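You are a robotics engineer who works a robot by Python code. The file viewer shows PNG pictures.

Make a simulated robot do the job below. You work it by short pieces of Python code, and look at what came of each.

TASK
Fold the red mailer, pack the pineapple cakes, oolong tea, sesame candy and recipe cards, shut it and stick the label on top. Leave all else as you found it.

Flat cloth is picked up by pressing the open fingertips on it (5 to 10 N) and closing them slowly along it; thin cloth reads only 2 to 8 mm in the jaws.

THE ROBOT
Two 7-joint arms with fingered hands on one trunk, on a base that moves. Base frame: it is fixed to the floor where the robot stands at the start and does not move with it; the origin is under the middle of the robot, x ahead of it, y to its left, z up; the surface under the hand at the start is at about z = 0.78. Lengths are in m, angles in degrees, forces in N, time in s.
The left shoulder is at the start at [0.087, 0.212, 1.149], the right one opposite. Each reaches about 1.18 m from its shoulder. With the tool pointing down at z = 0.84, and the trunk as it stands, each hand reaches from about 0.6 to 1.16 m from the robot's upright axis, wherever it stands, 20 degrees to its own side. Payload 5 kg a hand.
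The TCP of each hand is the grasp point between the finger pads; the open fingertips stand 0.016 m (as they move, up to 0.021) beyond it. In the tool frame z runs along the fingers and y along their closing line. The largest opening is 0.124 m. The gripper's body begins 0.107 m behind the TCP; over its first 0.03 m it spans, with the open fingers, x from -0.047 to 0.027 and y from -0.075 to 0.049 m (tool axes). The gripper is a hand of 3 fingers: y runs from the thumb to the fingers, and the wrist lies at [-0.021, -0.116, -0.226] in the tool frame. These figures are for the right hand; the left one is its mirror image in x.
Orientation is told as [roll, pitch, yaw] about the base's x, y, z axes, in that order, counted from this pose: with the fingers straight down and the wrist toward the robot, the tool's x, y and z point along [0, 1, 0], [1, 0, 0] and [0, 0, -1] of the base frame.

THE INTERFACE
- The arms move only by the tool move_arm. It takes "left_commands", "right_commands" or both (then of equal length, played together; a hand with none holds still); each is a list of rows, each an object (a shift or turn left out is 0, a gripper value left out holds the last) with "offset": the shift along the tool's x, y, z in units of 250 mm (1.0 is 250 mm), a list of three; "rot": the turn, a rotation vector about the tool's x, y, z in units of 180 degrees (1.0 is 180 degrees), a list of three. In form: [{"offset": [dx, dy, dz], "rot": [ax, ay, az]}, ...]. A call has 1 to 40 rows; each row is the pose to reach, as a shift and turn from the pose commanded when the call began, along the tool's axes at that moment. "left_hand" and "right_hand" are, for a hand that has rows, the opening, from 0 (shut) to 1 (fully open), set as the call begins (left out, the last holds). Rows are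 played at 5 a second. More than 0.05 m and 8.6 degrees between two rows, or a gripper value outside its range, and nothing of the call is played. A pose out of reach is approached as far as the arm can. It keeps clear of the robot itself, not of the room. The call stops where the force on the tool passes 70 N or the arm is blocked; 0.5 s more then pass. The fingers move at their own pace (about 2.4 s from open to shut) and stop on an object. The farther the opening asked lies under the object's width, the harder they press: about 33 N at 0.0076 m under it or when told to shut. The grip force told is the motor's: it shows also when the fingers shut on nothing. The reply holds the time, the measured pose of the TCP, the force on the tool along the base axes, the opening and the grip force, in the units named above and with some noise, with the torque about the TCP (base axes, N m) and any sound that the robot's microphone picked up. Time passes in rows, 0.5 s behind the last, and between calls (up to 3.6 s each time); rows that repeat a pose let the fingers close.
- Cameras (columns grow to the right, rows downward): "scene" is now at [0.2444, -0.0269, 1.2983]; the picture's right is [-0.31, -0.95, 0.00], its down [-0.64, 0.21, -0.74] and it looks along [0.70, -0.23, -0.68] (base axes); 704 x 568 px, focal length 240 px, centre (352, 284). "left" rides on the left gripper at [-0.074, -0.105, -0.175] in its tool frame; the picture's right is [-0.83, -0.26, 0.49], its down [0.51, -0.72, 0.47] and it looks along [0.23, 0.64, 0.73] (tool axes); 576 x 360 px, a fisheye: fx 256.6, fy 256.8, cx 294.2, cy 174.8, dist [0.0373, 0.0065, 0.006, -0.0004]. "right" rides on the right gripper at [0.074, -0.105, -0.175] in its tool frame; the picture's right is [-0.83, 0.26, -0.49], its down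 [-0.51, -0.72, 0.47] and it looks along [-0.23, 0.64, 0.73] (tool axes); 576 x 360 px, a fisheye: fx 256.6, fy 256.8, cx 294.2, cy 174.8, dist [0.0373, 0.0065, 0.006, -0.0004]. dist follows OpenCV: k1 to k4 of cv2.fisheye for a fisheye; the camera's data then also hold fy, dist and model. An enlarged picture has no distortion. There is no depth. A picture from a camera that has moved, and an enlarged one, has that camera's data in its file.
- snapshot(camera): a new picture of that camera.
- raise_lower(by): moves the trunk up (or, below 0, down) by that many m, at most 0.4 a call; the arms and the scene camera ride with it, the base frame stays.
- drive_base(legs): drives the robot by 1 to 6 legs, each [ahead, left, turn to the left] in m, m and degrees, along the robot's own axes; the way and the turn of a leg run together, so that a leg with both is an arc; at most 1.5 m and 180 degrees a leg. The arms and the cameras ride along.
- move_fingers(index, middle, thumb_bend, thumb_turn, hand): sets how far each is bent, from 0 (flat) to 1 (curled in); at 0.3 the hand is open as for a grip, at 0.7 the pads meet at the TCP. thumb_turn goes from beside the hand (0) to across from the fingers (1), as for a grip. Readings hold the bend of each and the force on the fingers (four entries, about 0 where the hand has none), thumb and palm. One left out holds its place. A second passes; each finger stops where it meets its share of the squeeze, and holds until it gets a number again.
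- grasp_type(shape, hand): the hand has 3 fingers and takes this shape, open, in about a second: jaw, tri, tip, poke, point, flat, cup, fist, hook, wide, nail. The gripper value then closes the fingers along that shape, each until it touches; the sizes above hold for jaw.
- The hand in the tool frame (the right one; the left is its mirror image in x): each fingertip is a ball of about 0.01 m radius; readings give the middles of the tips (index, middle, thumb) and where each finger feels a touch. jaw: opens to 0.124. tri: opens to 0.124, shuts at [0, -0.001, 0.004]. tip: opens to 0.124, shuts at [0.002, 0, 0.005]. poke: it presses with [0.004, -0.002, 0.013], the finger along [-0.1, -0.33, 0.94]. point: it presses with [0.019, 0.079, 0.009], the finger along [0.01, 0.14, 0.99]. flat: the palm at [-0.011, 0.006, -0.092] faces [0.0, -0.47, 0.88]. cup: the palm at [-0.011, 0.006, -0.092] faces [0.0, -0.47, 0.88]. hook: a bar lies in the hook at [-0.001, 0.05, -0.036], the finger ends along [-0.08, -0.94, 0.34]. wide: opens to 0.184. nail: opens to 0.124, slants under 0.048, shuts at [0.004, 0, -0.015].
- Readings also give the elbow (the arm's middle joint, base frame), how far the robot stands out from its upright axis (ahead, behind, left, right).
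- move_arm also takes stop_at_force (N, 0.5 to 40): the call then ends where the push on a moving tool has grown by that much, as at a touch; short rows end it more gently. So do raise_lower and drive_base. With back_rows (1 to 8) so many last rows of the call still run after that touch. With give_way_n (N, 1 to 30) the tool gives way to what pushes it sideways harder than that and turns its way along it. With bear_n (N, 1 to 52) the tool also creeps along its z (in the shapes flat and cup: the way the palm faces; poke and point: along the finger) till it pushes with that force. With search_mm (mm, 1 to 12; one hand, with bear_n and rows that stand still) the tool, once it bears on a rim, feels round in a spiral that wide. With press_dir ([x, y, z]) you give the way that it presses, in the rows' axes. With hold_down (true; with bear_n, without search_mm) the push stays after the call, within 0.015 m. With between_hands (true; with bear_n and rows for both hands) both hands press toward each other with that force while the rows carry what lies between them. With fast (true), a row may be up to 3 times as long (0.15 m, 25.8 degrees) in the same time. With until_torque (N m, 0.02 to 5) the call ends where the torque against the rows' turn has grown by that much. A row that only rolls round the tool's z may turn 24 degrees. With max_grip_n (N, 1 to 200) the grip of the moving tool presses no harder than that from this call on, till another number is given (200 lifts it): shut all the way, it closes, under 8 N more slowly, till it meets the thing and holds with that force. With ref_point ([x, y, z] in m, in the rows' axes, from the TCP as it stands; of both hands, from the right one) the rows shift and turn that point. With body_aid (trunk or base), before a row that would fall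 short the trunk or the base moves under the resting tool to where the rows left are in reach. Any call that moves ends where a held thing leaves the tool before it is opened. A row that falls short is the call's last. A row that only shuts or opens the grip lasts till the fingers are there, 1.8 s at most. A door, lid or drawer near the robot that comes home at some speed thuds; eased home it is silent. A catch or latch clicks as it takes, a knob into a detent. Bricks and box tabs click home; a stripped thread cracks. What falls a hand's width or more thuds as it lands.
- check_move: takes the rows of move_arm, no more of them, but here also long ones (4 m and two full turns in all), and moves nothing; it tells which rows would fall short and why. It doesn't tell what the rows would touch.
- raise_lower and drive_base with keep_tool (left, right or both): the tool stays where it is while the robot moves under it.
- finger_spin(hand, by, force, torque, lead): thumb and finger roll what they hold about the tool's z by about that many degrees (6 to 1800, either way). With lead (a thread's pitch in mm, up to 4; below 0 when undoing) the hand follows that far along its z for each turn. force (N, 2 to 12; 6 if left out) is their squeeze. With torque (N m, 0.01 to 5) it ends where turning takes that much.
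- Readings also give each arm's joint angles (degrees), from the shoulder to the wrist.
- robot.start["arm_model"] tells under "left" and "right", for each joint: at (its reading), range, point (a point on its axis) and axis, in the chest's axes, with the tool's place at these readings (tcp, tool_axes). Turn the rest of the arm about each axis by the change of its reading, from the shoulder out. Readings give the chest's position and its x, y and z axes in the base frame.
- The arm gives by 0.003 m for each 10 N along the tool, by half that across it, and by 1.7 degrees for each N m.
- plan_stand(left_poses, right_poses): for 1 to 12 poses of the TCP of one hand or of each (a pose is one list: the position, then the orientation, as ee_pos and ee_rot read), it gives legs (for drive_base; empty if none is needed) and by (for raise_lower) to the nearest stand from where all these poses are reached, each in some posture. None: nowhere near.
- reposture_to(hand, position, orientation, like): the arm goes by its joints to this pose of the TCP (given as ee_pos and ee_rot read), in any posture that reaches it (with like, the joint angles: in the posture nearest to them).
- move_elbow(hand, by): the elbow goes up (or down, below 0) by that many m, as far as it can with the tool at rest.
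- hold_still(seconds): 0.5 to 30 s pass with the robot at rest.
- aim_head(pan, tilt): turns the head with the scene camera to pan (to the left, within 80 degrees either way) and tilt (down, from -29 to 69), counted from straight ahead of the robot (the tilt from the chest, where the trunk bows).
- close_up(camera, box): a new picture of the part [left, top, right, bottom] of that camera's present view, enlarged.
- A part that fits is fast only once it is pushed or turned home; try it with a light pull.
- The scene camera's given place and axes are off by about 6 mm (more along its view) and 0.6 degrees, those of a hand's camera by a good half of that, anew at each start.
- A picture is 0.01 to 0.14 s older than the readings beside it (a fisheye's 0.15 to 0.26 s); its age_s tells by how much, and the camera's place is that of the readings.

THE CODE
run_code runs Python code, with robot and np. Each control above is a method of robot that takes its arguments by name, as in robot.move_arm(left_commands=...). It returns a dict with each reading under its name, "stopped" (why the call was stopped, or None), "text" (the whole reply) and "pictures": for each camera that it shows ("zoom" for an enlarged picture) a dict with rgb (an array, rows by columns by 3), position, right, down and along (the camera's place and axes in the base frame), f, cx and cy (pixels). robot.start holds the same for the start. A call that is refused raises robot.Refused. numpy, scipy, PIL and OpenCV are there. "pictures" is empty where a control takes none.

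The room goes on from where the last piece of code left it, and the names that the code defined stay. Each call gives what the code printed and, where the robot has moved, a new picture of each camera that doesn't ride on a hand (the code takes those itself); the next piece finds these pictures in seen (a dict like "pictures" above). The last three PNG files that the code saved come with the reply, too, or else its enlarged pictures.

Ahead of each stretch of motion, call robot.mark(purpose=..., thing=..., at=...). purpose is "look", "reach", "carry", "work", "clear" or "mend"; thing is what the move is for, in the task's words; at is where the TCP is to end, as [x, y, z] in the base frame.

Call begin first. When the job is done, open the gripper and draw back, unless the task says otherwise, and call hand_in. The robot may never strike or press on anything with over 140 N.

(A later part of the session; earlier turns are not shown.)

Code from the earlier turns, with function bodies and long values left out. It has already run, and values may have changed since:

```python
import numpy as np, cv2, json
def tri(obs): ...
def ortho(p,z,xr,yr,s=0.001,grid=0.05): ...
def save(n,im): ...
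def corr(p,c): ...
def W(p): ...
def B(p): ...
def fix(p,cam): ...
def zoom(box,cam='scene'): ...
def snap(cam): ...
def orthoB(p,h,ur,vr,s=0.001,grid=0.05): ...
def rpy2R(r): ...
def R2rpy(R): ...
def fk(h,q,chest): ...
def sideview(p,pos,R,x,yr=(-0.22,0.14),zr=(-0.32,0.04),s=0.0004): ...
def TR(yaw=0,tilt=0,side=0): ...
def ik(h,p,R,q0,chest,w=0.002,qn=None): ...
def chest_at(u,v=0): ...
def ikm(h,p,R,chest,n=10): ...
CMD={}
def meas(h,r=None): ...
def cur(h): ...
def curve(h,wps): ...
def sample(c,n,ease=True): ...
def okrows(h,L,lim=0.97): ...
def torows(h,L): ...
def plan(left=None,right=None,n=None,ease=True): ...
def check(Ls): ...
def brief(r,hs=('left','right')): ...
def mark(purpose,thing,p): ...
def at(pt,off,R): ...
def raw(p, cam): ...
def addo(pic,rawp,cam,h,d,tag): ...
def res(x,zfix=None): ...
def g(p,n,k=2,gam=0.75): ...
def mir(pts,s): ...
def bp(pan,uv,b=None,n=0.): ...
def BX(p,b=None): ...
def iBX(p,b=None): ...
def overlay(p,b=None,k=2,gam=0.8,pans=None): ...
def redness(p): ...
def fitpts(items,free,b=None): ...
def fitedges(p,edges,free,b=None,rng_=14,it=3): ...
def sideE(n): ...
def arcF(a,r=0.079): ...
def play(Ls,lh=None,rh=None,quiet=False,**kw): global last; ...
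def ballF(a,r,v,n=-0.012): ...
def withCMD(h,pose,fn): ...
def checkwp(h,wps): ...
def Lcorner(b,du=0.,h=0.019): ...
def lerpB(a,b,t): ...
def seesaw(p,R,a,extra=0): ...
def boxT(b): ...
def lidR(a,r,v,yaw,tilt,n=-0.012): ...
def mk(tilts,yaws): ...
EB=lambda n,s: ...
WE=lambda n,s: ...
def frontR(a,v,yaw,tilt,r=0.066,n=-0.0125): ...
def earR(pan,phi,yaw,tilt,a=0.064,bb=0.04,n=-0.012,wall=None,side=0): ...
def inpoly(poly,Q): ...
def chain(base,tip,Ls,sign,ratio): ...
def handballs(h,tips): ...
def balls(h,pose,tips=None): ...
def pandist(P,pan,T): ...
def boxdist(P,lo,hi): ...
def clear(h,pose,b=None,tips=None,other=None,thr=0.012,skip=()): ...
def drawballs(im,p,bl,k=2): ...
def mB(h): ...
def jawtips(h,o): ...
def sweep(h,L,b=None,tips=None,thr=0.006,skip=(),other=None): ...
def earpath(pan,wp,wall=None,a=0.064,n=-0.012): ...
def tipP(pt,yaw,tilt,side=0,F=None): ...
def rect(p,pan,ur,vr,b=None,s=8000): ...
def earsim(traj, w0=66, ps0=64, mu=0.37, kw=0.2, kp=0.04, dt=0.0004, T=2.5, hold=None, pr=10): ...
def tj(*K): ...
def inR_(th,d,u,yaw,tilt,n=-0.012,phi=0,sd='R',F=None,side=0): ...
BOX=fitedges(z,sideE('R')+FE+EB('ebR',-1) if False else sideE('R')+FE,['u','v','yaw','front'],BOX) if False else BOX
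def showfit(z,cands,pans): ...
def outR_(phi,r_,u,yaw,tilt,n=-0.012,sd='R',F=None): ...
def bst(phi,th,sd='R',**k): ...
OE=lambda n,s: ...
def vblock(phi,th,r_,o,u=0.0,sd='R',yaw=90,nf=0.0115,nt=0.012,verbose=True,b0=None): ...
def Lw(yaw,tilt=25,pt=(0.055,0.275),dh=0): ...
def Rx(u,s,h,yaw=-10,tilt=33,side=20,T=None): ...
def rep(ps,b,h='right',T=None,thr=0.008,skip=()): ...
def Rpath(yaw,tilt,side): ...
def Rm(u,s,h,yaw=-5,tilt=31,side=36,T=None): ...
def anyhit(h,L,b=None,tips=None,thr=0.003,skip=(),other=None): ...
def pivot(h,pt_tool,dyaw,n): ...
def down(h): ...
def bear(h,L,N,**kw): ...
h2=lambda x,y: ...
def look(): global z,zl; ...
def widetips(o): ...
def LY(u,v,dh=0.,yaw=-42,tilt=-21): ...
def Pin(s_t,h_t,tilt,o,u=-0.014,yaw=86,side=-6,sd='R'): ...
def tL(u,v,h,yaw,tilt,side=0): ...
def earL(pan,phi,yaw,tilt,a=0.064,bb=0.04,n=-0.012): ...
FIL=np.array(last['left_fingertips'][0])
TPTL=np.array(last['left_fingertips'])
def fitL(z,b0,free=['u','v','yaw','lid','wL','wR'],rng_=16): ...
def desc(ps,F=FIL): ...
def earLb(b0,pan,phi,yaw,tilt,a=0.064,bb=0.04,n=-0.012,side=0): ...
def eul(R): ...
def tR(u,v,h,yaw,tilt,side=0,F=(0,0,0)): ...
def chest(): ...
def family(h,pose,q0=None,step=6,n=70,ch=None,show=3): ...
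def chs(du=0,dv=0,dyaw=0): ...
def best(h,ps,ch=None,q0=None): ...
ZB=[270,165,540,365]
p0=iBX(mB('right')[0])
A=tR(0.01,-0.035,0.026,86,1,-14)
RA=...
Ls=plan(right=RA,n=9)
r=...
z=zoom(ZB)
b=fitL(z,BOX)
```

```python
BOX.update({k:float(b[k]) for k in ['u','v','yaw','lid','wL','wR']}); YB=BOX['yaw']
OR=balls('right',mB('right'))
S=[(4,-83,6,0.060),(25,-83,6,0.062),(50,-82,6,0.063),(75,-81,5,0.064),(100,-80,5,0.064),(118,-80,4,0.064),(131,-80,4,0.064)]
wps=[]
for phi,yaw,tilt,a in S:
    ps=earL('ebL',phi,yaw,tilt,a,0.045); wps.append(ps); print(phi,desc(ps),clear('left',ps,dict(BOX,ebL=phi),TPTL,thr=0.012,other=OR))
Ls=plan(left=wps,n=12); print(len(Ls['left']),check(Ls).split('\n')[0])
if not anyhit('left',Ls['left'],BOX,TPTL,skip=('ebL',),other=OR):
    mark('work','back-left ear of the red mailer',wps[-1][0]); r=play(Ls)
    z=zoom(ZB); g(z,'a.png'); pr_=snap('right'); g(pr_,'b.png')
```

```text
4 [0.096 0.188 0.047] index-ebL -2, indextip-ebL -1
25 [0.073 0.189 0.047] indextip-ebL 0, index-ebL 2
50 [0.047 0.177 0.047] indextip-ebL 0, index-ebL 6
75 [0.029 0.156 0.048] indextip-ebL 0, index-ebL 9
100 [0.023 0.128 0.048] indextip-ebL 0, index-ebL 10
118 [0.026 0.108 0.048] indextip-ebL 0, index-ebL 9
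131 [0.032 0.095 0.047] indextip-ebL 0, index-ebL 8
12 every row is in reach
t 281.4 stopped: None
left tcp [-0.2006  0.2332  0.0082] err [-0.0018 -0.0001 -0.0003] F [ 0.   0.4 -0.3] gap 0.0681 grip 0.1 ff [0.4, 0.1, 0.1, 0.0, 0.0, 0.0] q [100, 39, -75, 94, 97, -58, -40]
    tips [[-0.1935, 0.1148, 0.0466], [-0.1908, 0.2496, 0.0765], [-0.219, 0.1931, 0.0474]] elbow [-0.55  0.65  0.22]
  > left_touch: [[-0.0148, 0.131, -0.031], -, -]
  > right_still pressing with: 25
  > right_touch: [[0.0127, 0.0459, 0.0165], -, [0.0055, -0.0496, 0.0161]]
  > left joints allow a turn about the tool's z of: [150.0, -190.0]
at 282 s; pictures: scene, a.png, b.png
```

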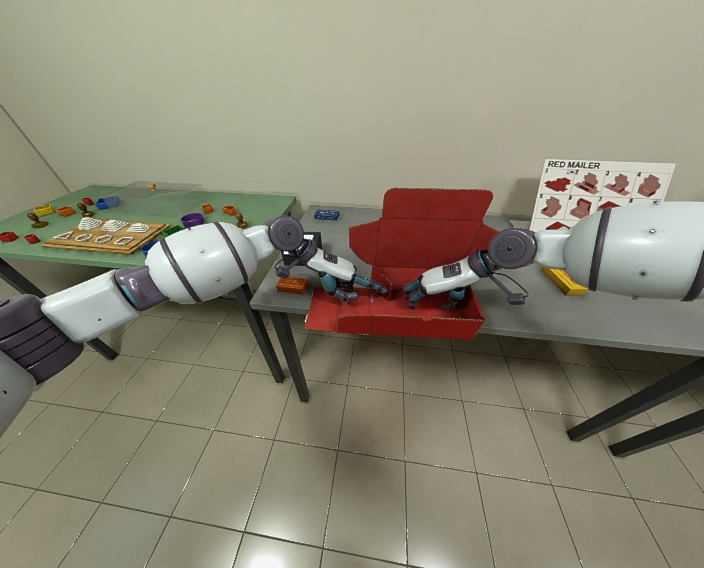

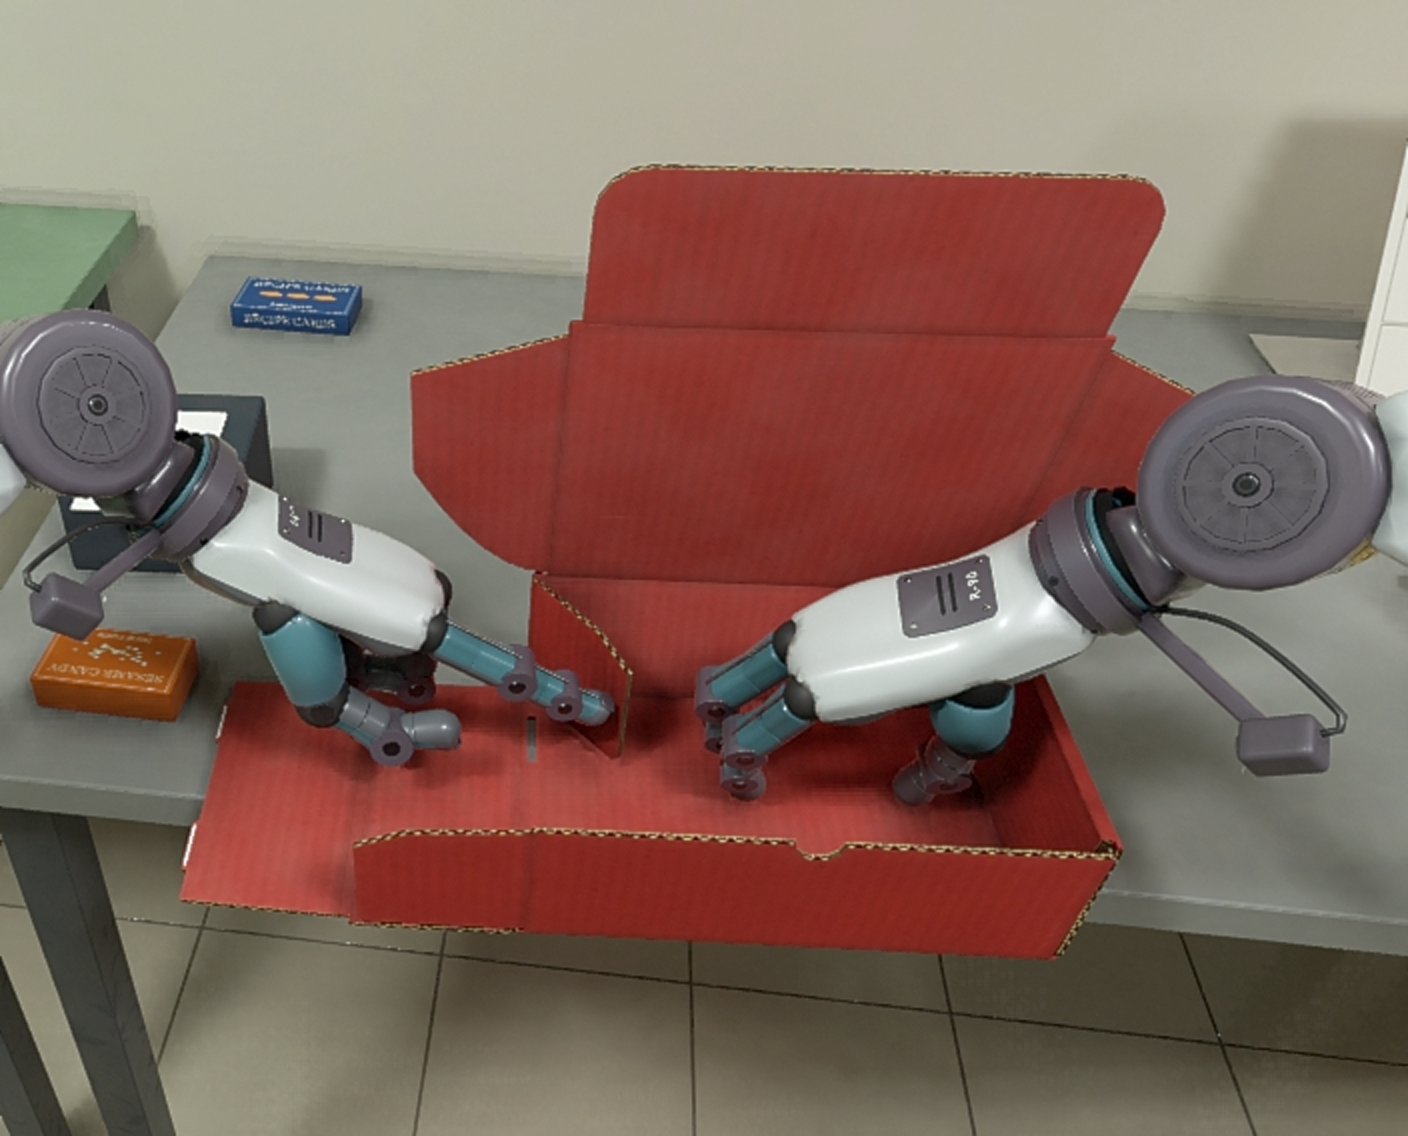

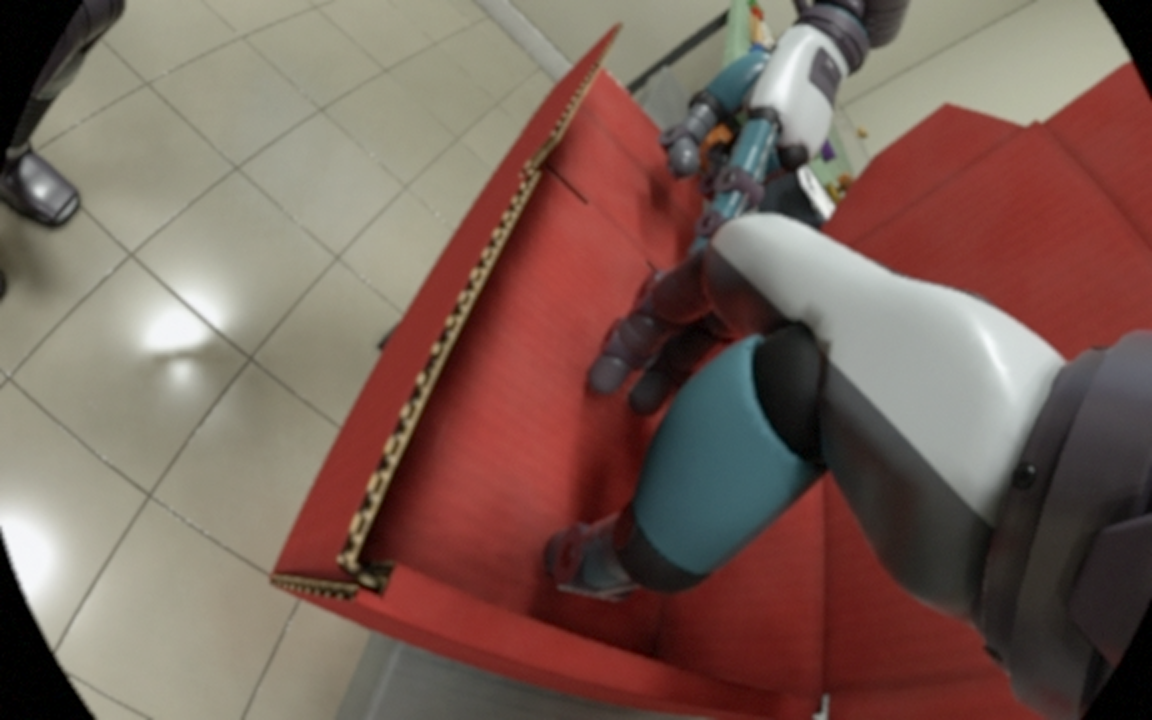

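```python
print(z['rgb'].shape)
bb_=fitpts([(z,'ebL',(0.0935,0.2085),h2(619,757)),(z,'ebL',(0.1535,0.2085),h2(632,672))],['ebL'],dict(BOX,ebL=130)); print(bb_)
save('a.png',overlay(z,dict(BOX,ebL=bb_['ebL'])))
```

```text
(568, 704, 3)
{'ebL': 132.1166} res mm [2. 4.]
{'u': -0.21193182130093036, 'v': 0.019618440751687033, 'yaw': 3.6354558282574265, 'front': 90.0, 'back': 89.5, 'lid': 9.01801187349197, 'tuck': 0.0, 'efL': 0.0, 'ebL': np.float64(132.1166250606452), 'outL': 0.0, 'spL': 0.0, 'inL': 0.0, 'wL': -2.080945850078607, 'efR': 89.0, 'ebR': 89.0, 'outR': 90.0, 'spR': 90.0, 'inR': 90.0, 'wR': 11.341360947294772, 'pitch': 0.0}
at 282 s; pictures: a.png
```

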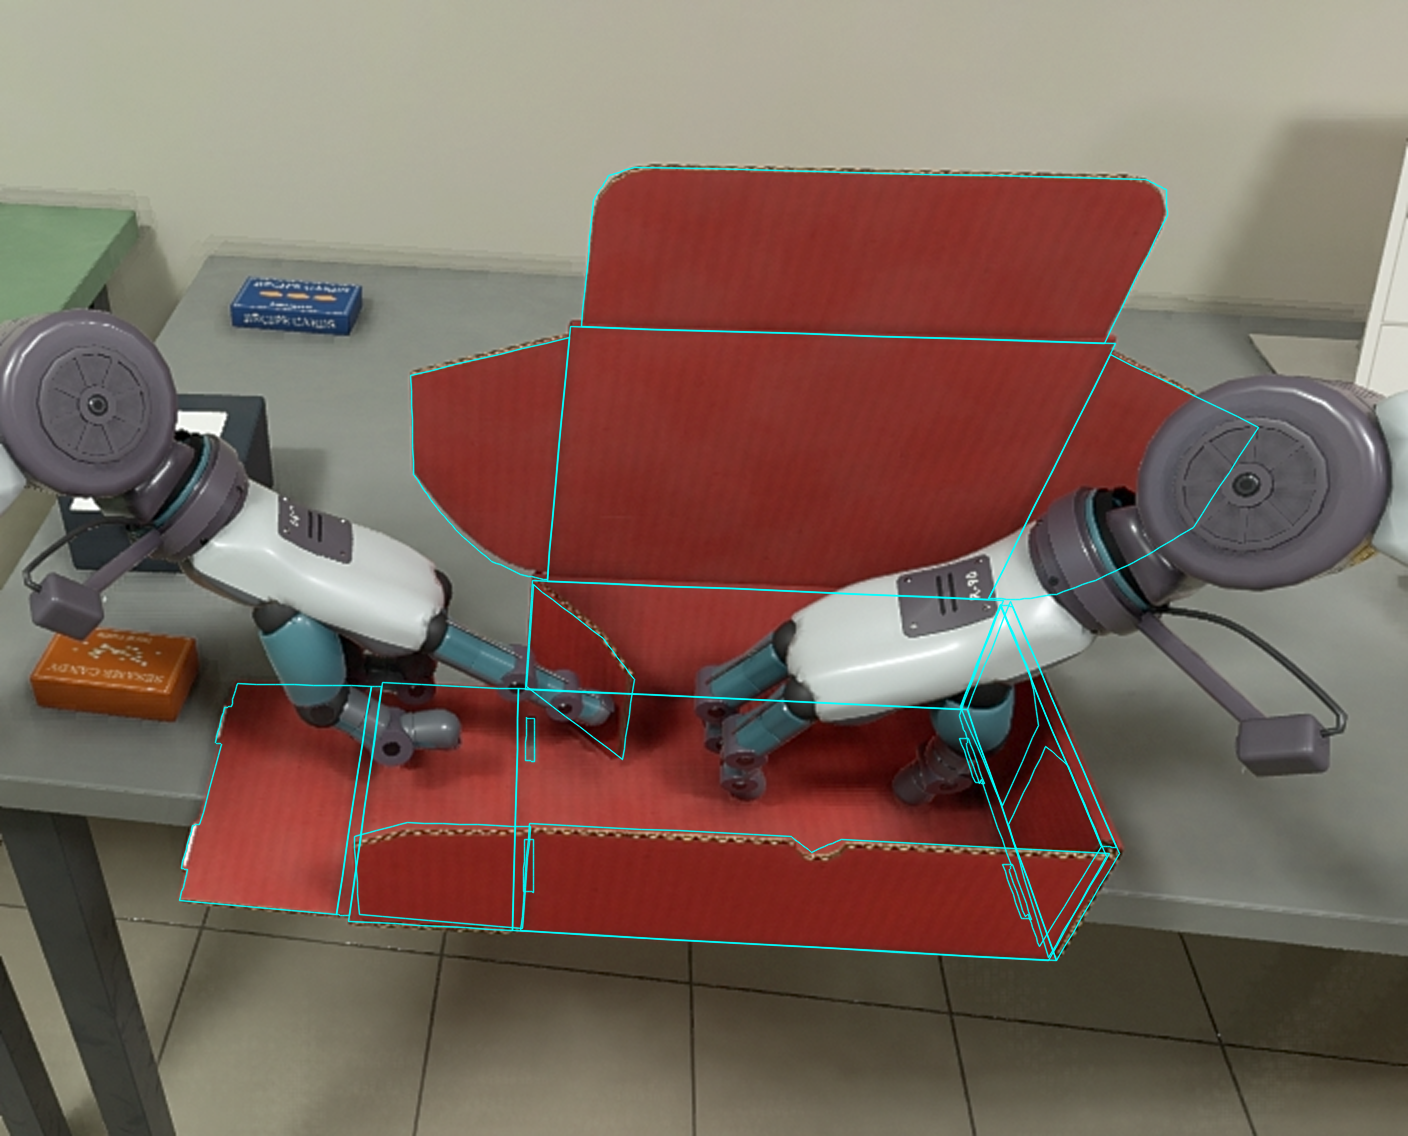

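```python
wps=[]
for phi,yaw,tilt,a in [(143,-78,4,0.060),(156,-76,4,0.056),(168,-74,4,0.054)]:
    ps=earL('ebL',phi,yaw,tilt,a,0.045); wps.append(ps); print(phi,desc(ps),clear('left',ps,dict(BOX,ebL=phi),TPTL,thr=0.012,other=OR))
Ls=plan(left=wps,n=5,ease=False); print(len(Ls['left']),check(Ls).split('\n')[0])
if not anyhit('left',Ls['left'],BOX,TPTL,skip=('ebL',),other=OR):
    mark('work','back-left ear of the red mailer',wps[-1][0]); r=play(Ls,stop_at_force=2.5)
    z=zoom(ZB); g(z,'a.png')
```

```text
143 [0.042 0.087 0.047] indextip-ebL 0, index-ebL 7
156 [0.054 0.081 0.047] indextip-ebL 0, index-ebL 6, palm-wL 7, middle-wL 9
168 [0.065 0.077 0.047] indextip-ebL 0, index-ebL 5, palm-wL -1, middle-wL 1
5 every row is in reach
  HIT left 4 palm-wL -1, middle-wL 1
at 282 s; pictures: scene
```

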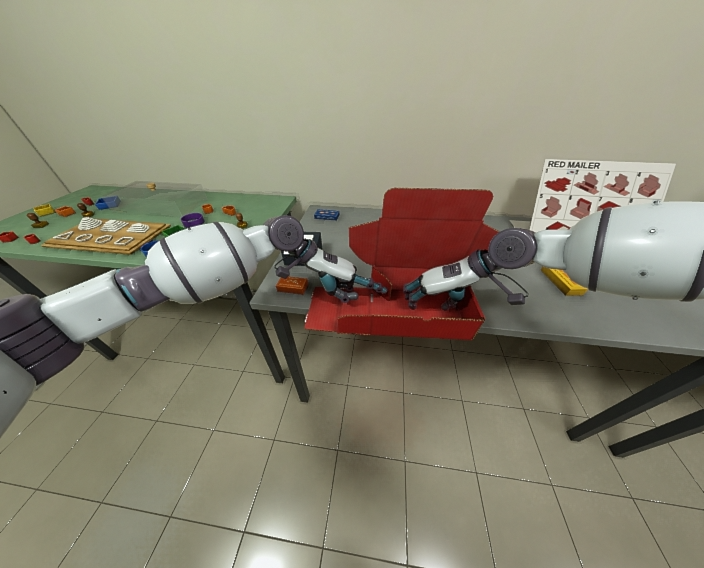

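```python
wps=[]
for phi,yaw,tilt,a in [(143,-76,4,0.060),(156,-71,4,0.056),(168,-67,4,0.054)]:
    ps=earL('ebL',phi,yaw,tilt,a,0.045); wps.append(ps); print(phi,desc(ps),clear('left',ps,dict(BOX,ebL=phi),TPTL,thr=0.014,other=OR))
Ls=plan(left=wps,n=5,ease=False); print(len(Ls['left']),check(Ls).split('\n')[0])
if not anyhit('left',Ls['left'],BOX,TPTL,skip=('ebL',),other=OR):
    mark('work','back-left ear of the red mailer',wps[-1][0]); r=play(Ls,stop_at_force=2.5)
    z=zoom(ZB); g(z,'a.png'); print(desc(mB('left')))
```

```text
143 [0.042 0.087 0.047] indextip-ebL 0, index-ebL 8
156 [0.054 0.081 0.047] indextip-ebL 0, index-ebL 7
168 [0.065 0.077 0.047] indextip-back 12, indextip-ebL 0, index-ebL 6, palm-wL 10, middle-wL 10
5 every row is in reach
t 283.4 stopped: None
left tcp [-0.1914  0.2111  0.0097] err [-0.0008 -0.0011  0.0015] F [-0.   0.3 -0.2] gap 0.0666 grip 0.4 ff [0.5, 0.0, 0.1, 0.0, 0.0, 0.0] q [101, 39, -78, 98, 86, -51, -19]
    tips [[-0.1558, 0.1008, 0.0464], [-0.1856, 0.2295, 0.0779], [-0.2002, 0.1679, 0.049]] elbow [-0.55  0.65  0.23]
  > left_touch: [[-0.012, 0.1288, -0.0274], -, -]
  > right_still pressing with: 25
  > right_touch: [[0.0141, 0.0461, 0.0165], -, [0.0047, -0.0509, 0.0161]]
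  > left joints allow a turn about the tool's z of: [160.0, -170.0]
[0.064 0.076 0.049]
at 284 s; pictures: scene, a.png
```

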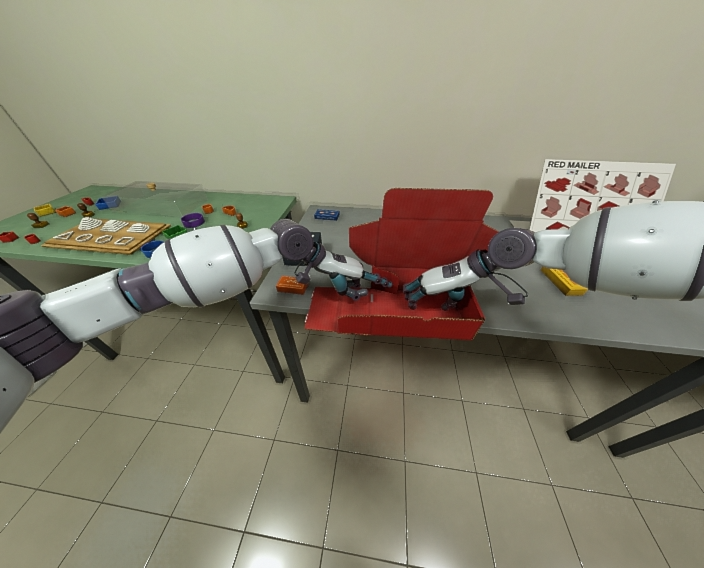

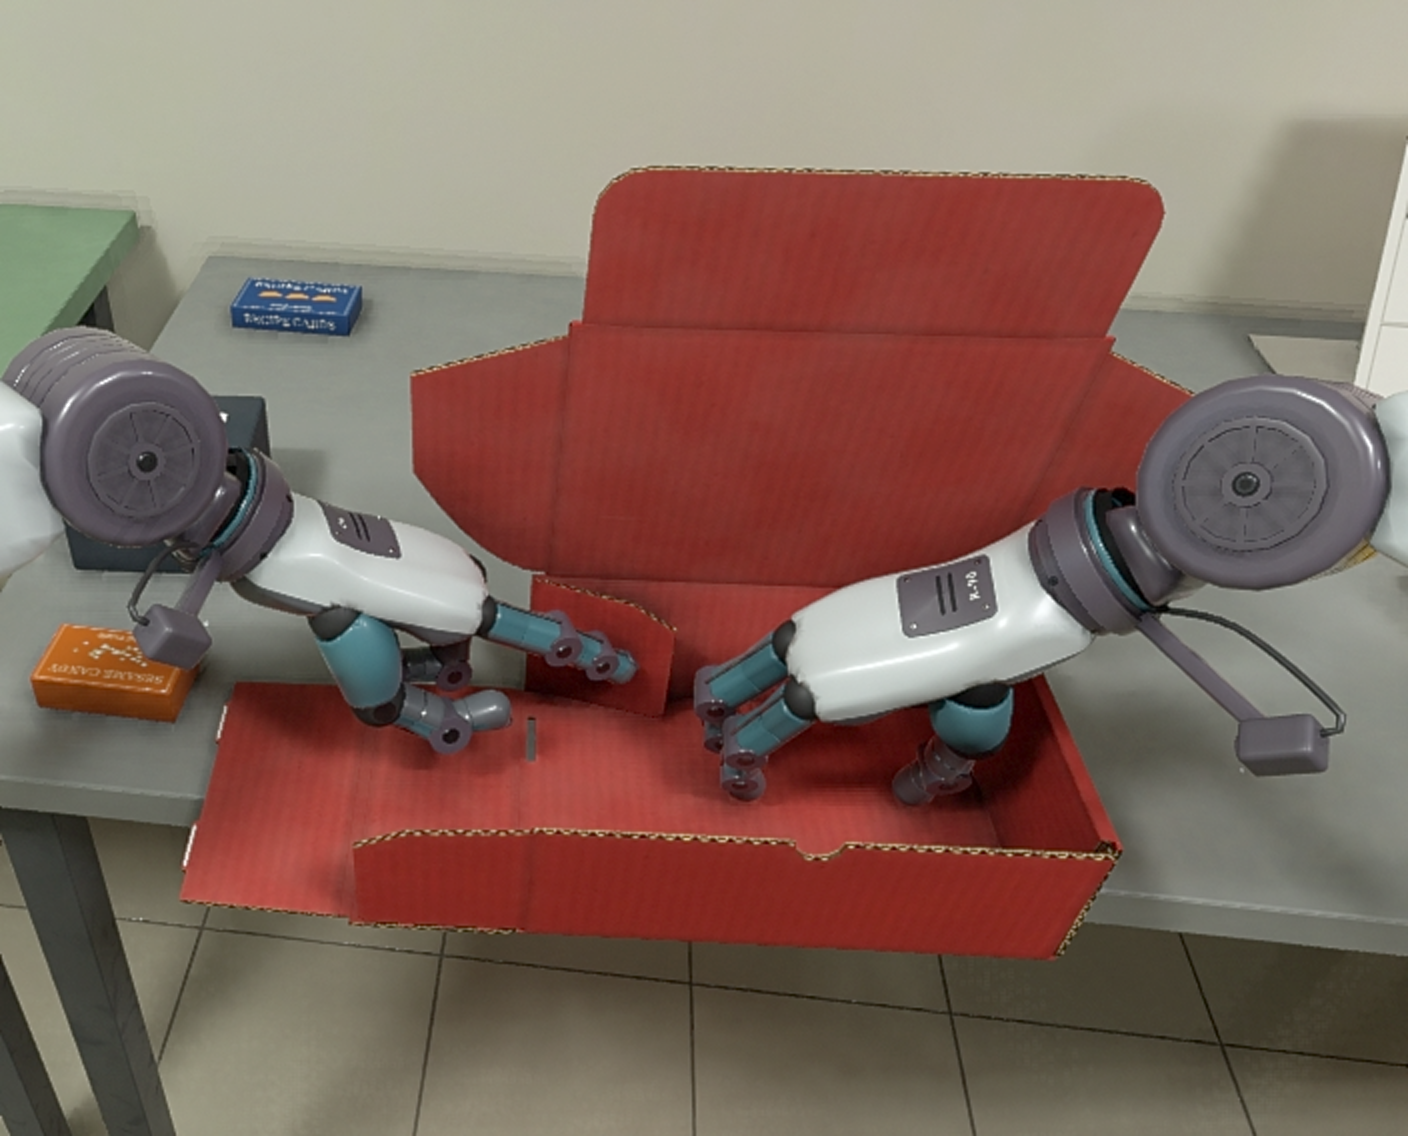

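```python
def lidL(ang,yaw,tilt,r_=0.145,v=0.085,n=0.0125):
    R=TR(YB+yaw,tilt); return at(bp('lid',(0.17+r_,v),dict(BOX,lid=ang),n),FIL,R),R
wps=[tL(0.042,0.085,0.078,-68,6),tL(0.028,0.092,0.13,-66,10),tL(0.034,0.088,0.2,-60,15),lidL(9,-57,17),lidL(-6,-55,18)]
Ls=plan(left=wps,n=9); print(len(Ls['left']),check(Ls).split('\n')[0]); sweep('left',Ls['left'],dict(BOX,ebL=90),TPTL,thr=0.008,other=OR)
w2=[lidL(-20,-55,18)]; print(clear('left',w2[0],dict(BOX,lid=-20),TPTL,thr=0.02,other=OR))
if not anyhit('left',Ls['left'],dict(BOX,ebL=90),TPTL,skip=('ebL','lid','tuck'),other=OR):
    mark('work','lid of the red mailer',w2[0][0]); r=play(Ls)
    if np.linalg.norm(r['left_ft_force'])<3: r=play(plan(left=w2,n=3,ease=False),stop_at_force=3)
    z=zoom(ZB); g(z,'a.png'); print(desc(mB('left')))
```

```text
9 every row is in reach
   left 0 index-ebL 8
   left 6 indextip-lid 5
   left 7 index-lid -12, indextip-lid -8, index-tuck -9, indextip-tuck -4, index-wL 3, middle-wL 7
   left 8 index-lid -4, indextip-lid 7, index-tuck -7, middle-wL -8, index-wL 2
indextip-lid 2, index-lid 15, indextip-tuck 15, index-tuck 17
  HIT left 7 index-wL 3
  HIT left 8 middle-wL -8, index-wL 2
at 284 s; pictures: scene
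```

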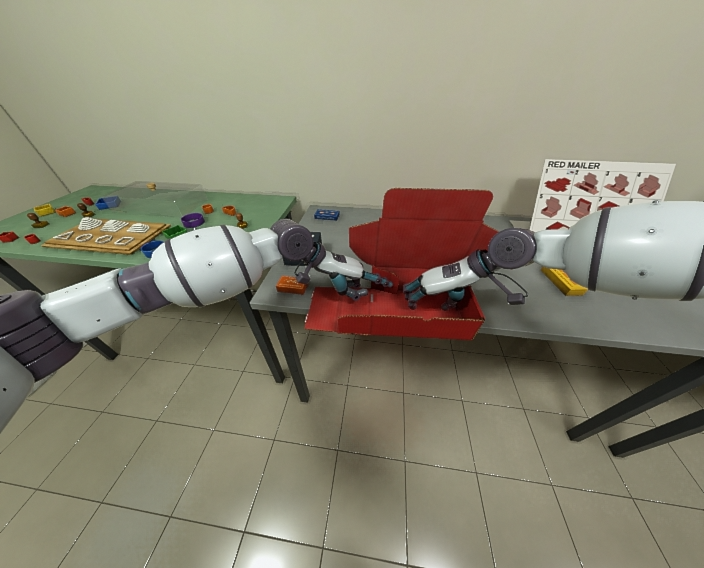

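```python
print(clear('left',wps[-1],dict(BOX,lid=-6),TPTL,thr=0.02,other=OR))
mark('work','lid of the red mailer',w2[0][0]); r=play(Ls)
if np.linalg.norm(r['left_ft_force'])<3: r=play(plan(left=w2,n=3,ease=False),stop_at_force=3)
z=zoom(ZB); g(z,'a.png'); print(desc(mB('left')))
b=fitL(z,dict(BOX,lid=-18))
```

```text
indextip-lid 2, index-lid 12, indextip-tuck 13, index-tuck 13
t 286.0 stopped: None
left tcp [-0.1785  0.2008  0.1626] err [-0.0003 -0.0005 -0.0013] F [-0.3 -0.1 -0.6] gap 0.0688 grip 0.9 ff [1.0, 0.0, 0.0, 0.0, 0.0, 0.0] q [105, 44, -70, 107, 79, -45, 1]
    tips [[-0.1263, 0.1083, 0.23], [-0.1861, 0.2328, 0.2254], [-0.1845, 0.1651, 0.2093]] elbow [-0.57  0.67  0.27]
  > left_touch: [[-0.0116, 0.1313, -0.031], -, -]
  > right_still pressing with: 25
  > right_touch: [[0.0131, 0.0476, 0.0161], -, [0.0044, -0.05, 0.0159]]
  > left joints allow a turn about the tool's z of: [170.0, -160.0]
t 287.9 stopped: None
left tcp [-0.1441  0.2032  0.1598] err [-0.0009 -0.0003  0.0012] F [-0.2 -0.5 -0.3] gap 0.0688 grip 0.5 ff [0.6, 0.0, 0.1, 0.0, 0.1, 0.0] q [106, 41, -70, 101, 82, -45, -4]
    tips [[-0.0909, 0.1129, 0.2286], [-0.1518, 0.2352, 0.2226], [-0.1502, 0.1675, 0.2065]] elbow [-0.55  0.66  0.27]
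  > left_touch: [[-0.0093, 0.1294, -0.0301], -, -]
  > right_still pressing with: 25
  > right_touch: [[0.0145, 0.049, 0.0152], -, [0.005, -0.0511, 0.0166]]
  > left joints allow a turn about the tool's z of: [170.0, -160.0]
[0.126 0.085 0.226]
{'u': -0.2118, 'v': 0.0195, 'yaw': 3.57, 'lid': -18.3396, 'wL': 261.8769, 'wR': 10.4577} 85 of 108 med px 0.48
at 288 s; pictures: scene, a.png
```

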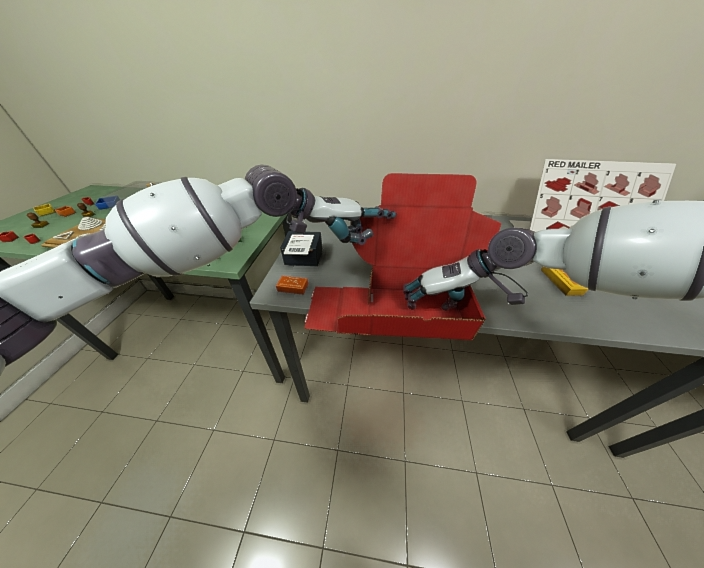

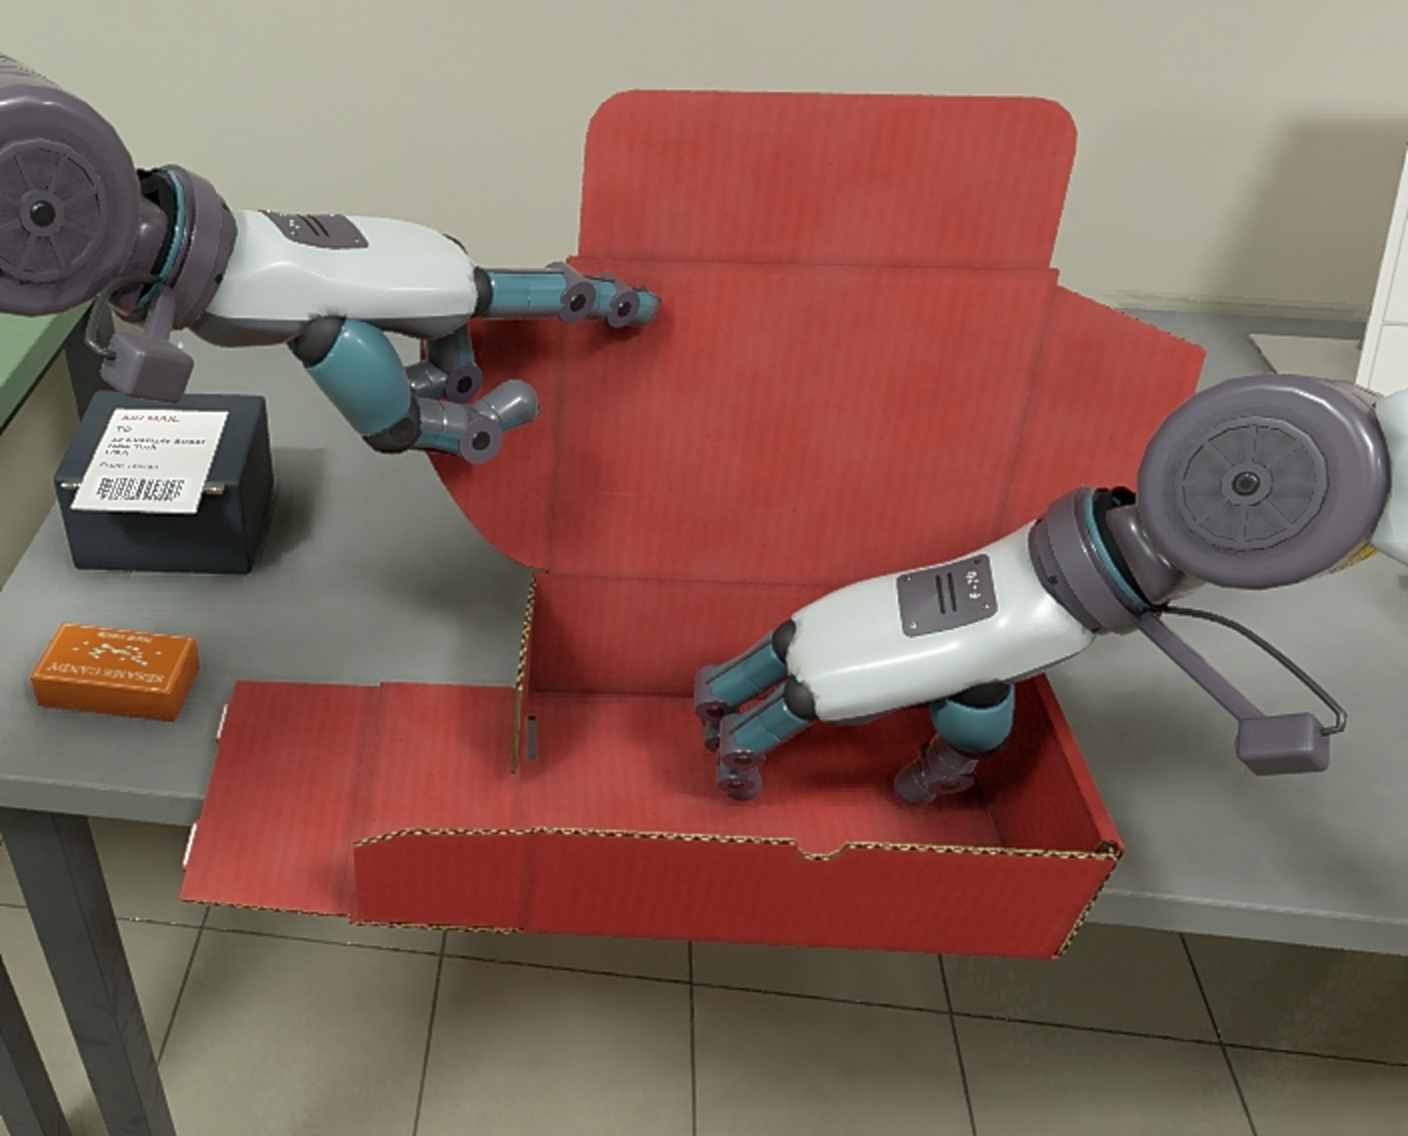

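```python
BOX['ebL']=87.; BOX['lid']=0.
S=[(4,-72,6,0.060),(25,-75,6,0.062),(50,-80,6,0.063),(75,-85,5,0.064),(100,-89,5,0.064),(125,-92,4,0.063),(147,-94,4,0.058),(168,-96,4,0.054)]
WE_=[]
for phi,yaw,tilt,a in S:
    ps=earL('efL',phi,yaw,tilt,a,0.045); WE_.append(ps); print(phi,desc(ps),clear('left',ps,dict(BOX,efL=phi),TPTL,thr=0.014,other=OR))
wps=[lidL(-23,-55,18),tL(0.07,0.10,0.215,-58,16),tL(-0.05,0.16,0.16,-65,10),tL(-0.112,0.185,0.11,-70,7),earL('efL',0,-71,6,0.058,0.05,-0.022)]
Ls=plan(left=wps,n=12); print(len(Ls['left']),check(Ls).split('\n')[0]); sweep('left',Ls['left'],dict(BOX,lid=-24),TPTL,thr=0.01,other=OR)
if not anyhit('left',Ls['left'],dict(BOX,lid=-24),TPTL,skip=('lid','tuck'),other=OR):
    mark('reach','front-left ear of the red mailer',wps[-1][0]); r=play(Ls)
    z=zoom(ZB); g(z,'a.png'); print(desc(mB('left')))
    b=fitL(z,dict(BOX,lid=-2))
```

```text
4 [-0.095  0.188  0.047] indextip-efL 0, index-efL 4
25 [-0.072  0.189  0.047] indextip-efL 0, index-efL 7
50 [-0.047  0.177  0.047] indextip-efL 0, index-efL 9
75 [-0.029  0.156  0.047] indextip-efL 0, index-efL 10
100 [-0.022  0.128  0.047] indextip-efL 0, index-efL 10
125 [-0.029  0.101  0.047] indextip-efL 0, index-efL 8
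147 [-0.046  0.085  0.047] indextip-efL 0, index-efL 5
168 [-0.065  0.077  0.047] indextip-front 12, index-front 13, indextip-efL 0, index-efL 2
12 every row is in reach
   left 0 indextip-lid 6
   left 11 indextip-efL 10
t 290.8 stopped: None
left tcp [-0.3628  0.313   0.0077] err [ 0.0003  0.0026 -0.0013] F [ 0.2  0.7 -0.6] gap 0.0673 grip 0.0 ff [0.1, 0.0, 0.0, 0.0, 0.0, 0.0] q [94, 63, -76, 121, 90, -47, -25]
    tips [[-0.3338, 0.2009, 0.0504], [-0.3562, 0.3331, 0.0754], [-0.3749, 0.2718, 0.0482]] elbow [-0.71  0.76  0.26]
  > right_still pressing with: 25
  > right_touch: [[0.0136, 0.046, 0.0164], -, [0.0028, -0.0441, 0.0163]]
  > left joints allow a turn about the tool's z of: [170.0, -160.0]
[-0.109  0.188  0.051]
{'u': -0.2123, 'v': 0.0193, 'yaw': 3.4225, 'lid': -9.5477, 'wL': -1.5459, 'wR': 3.532} 95 of 108 med px 0.49
at 291 s; pictures: scene, a.png
```

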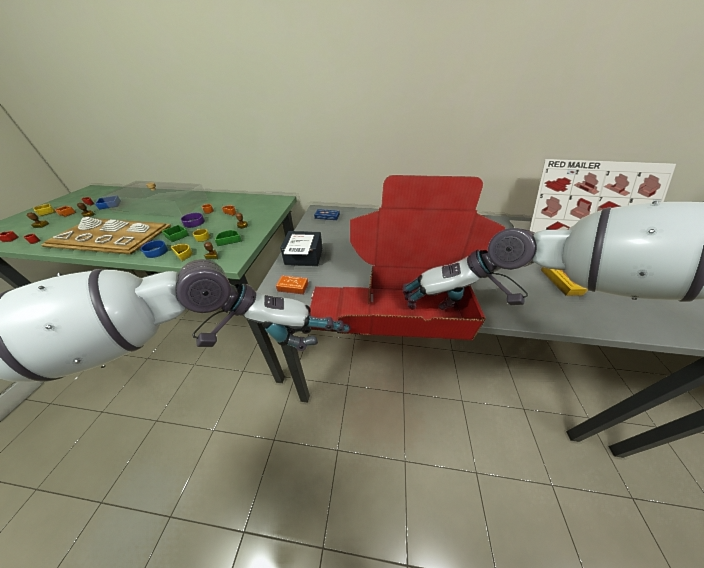

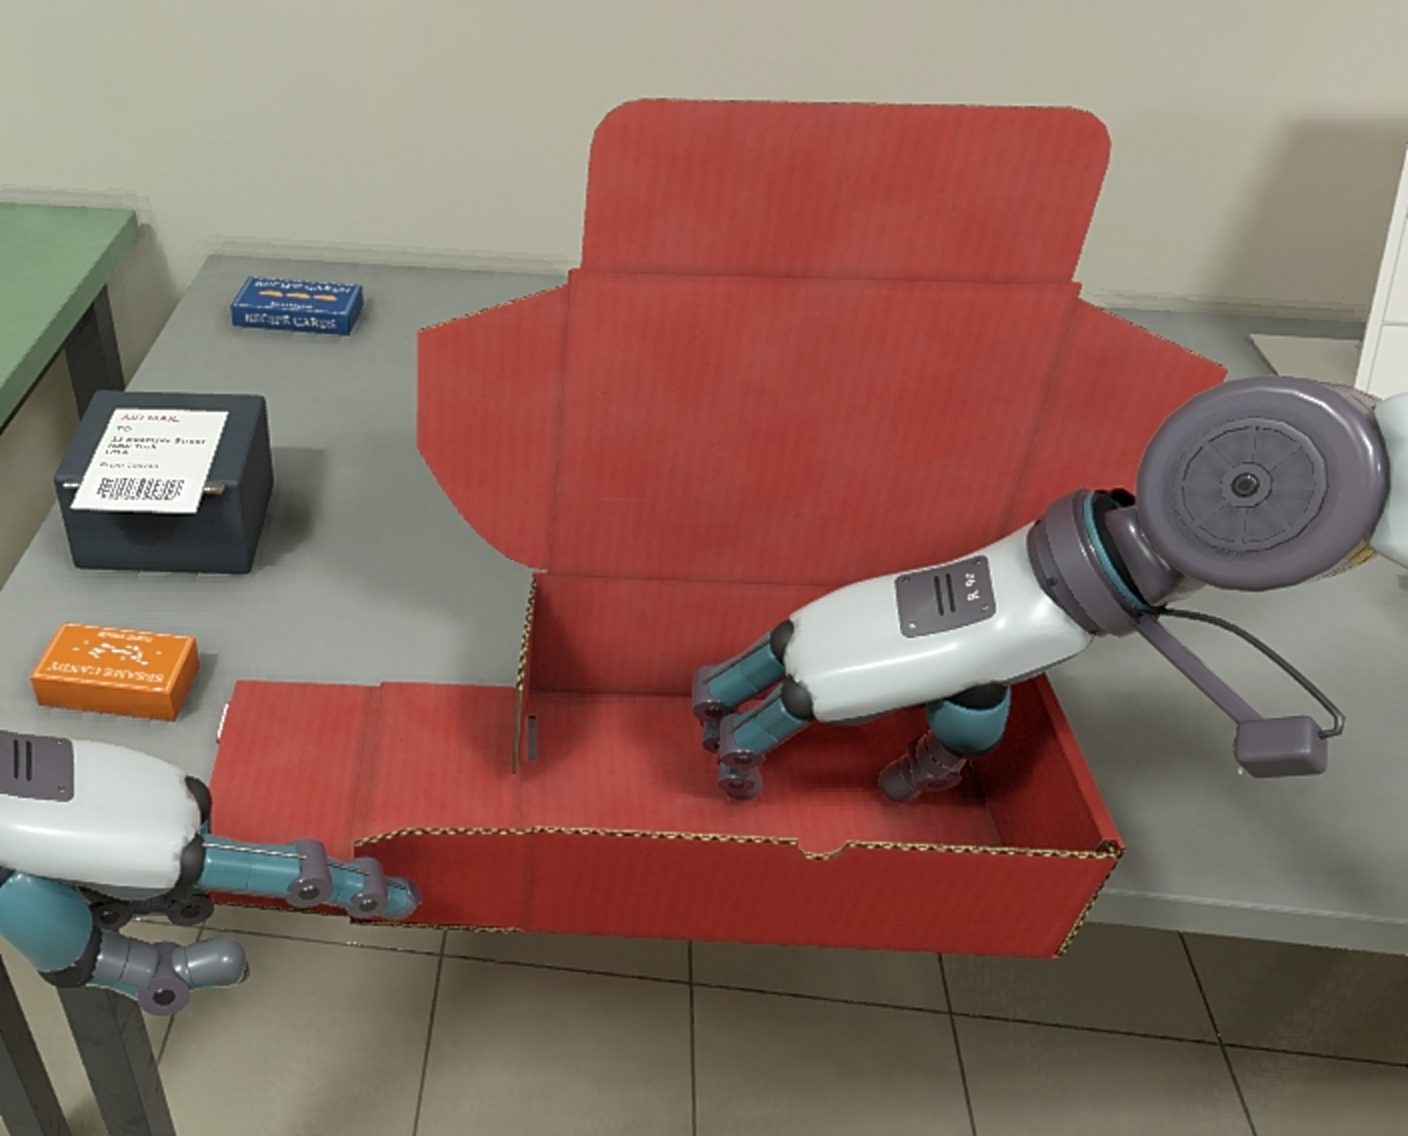

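```python
BOX['lid']=-9.5; OR=balls('right',mB('right'))
WE_[-1]=earL('efL',169,-98,4,0.054,0.045)
Ls=plan(left=WE_,n=14); print(len(Ls['left']),check(Ls).split('\n')[0])
if not anyhit('left',Ls['left'],BOX,TPTL,skip=('efL',),other=OR):
    mark('work','front-left ear of the red mailer',WE_[-1][0]); r=play(Ls)
    z=zoom(ZB); g(z,'a.png'); print(desc(mB('left')))
```

```text
14 every row is in reach
t 294.1 stopped: None
left tcp [-0.2601  0.2077  0.0083] err [-0.0024  0.0002  0.0003] F [-0.2  0.8  0.1] gap 0.0661 grip 0.7 ff [0.6, 0.1, 0.0, 0.0, 0.1, 0.1] q [101, 39, -76, 97, 104, -64, -53]
    tips [[-0.2858, 0.0944, 0.0444], [-0.2456, 0.2203, 0.0766], [-0.2898, 0.175, 0.0475]] elbow [-0.55  0.64  0.22]
  > left_touch: [[-0.0238, 0.1263, -0.0278], -, -]
  > right_still pressing with: 25
  > right_touch: [[0.0127, 0.0457, 0.0155], -, [0.0024, -0.0442, 0.0154]]
  > left joints allow a turn about the tool's z of: [140.0, -190.0]
[-0.068  0.077  0.047]
at 294 s; pictures: scene, a.png
```

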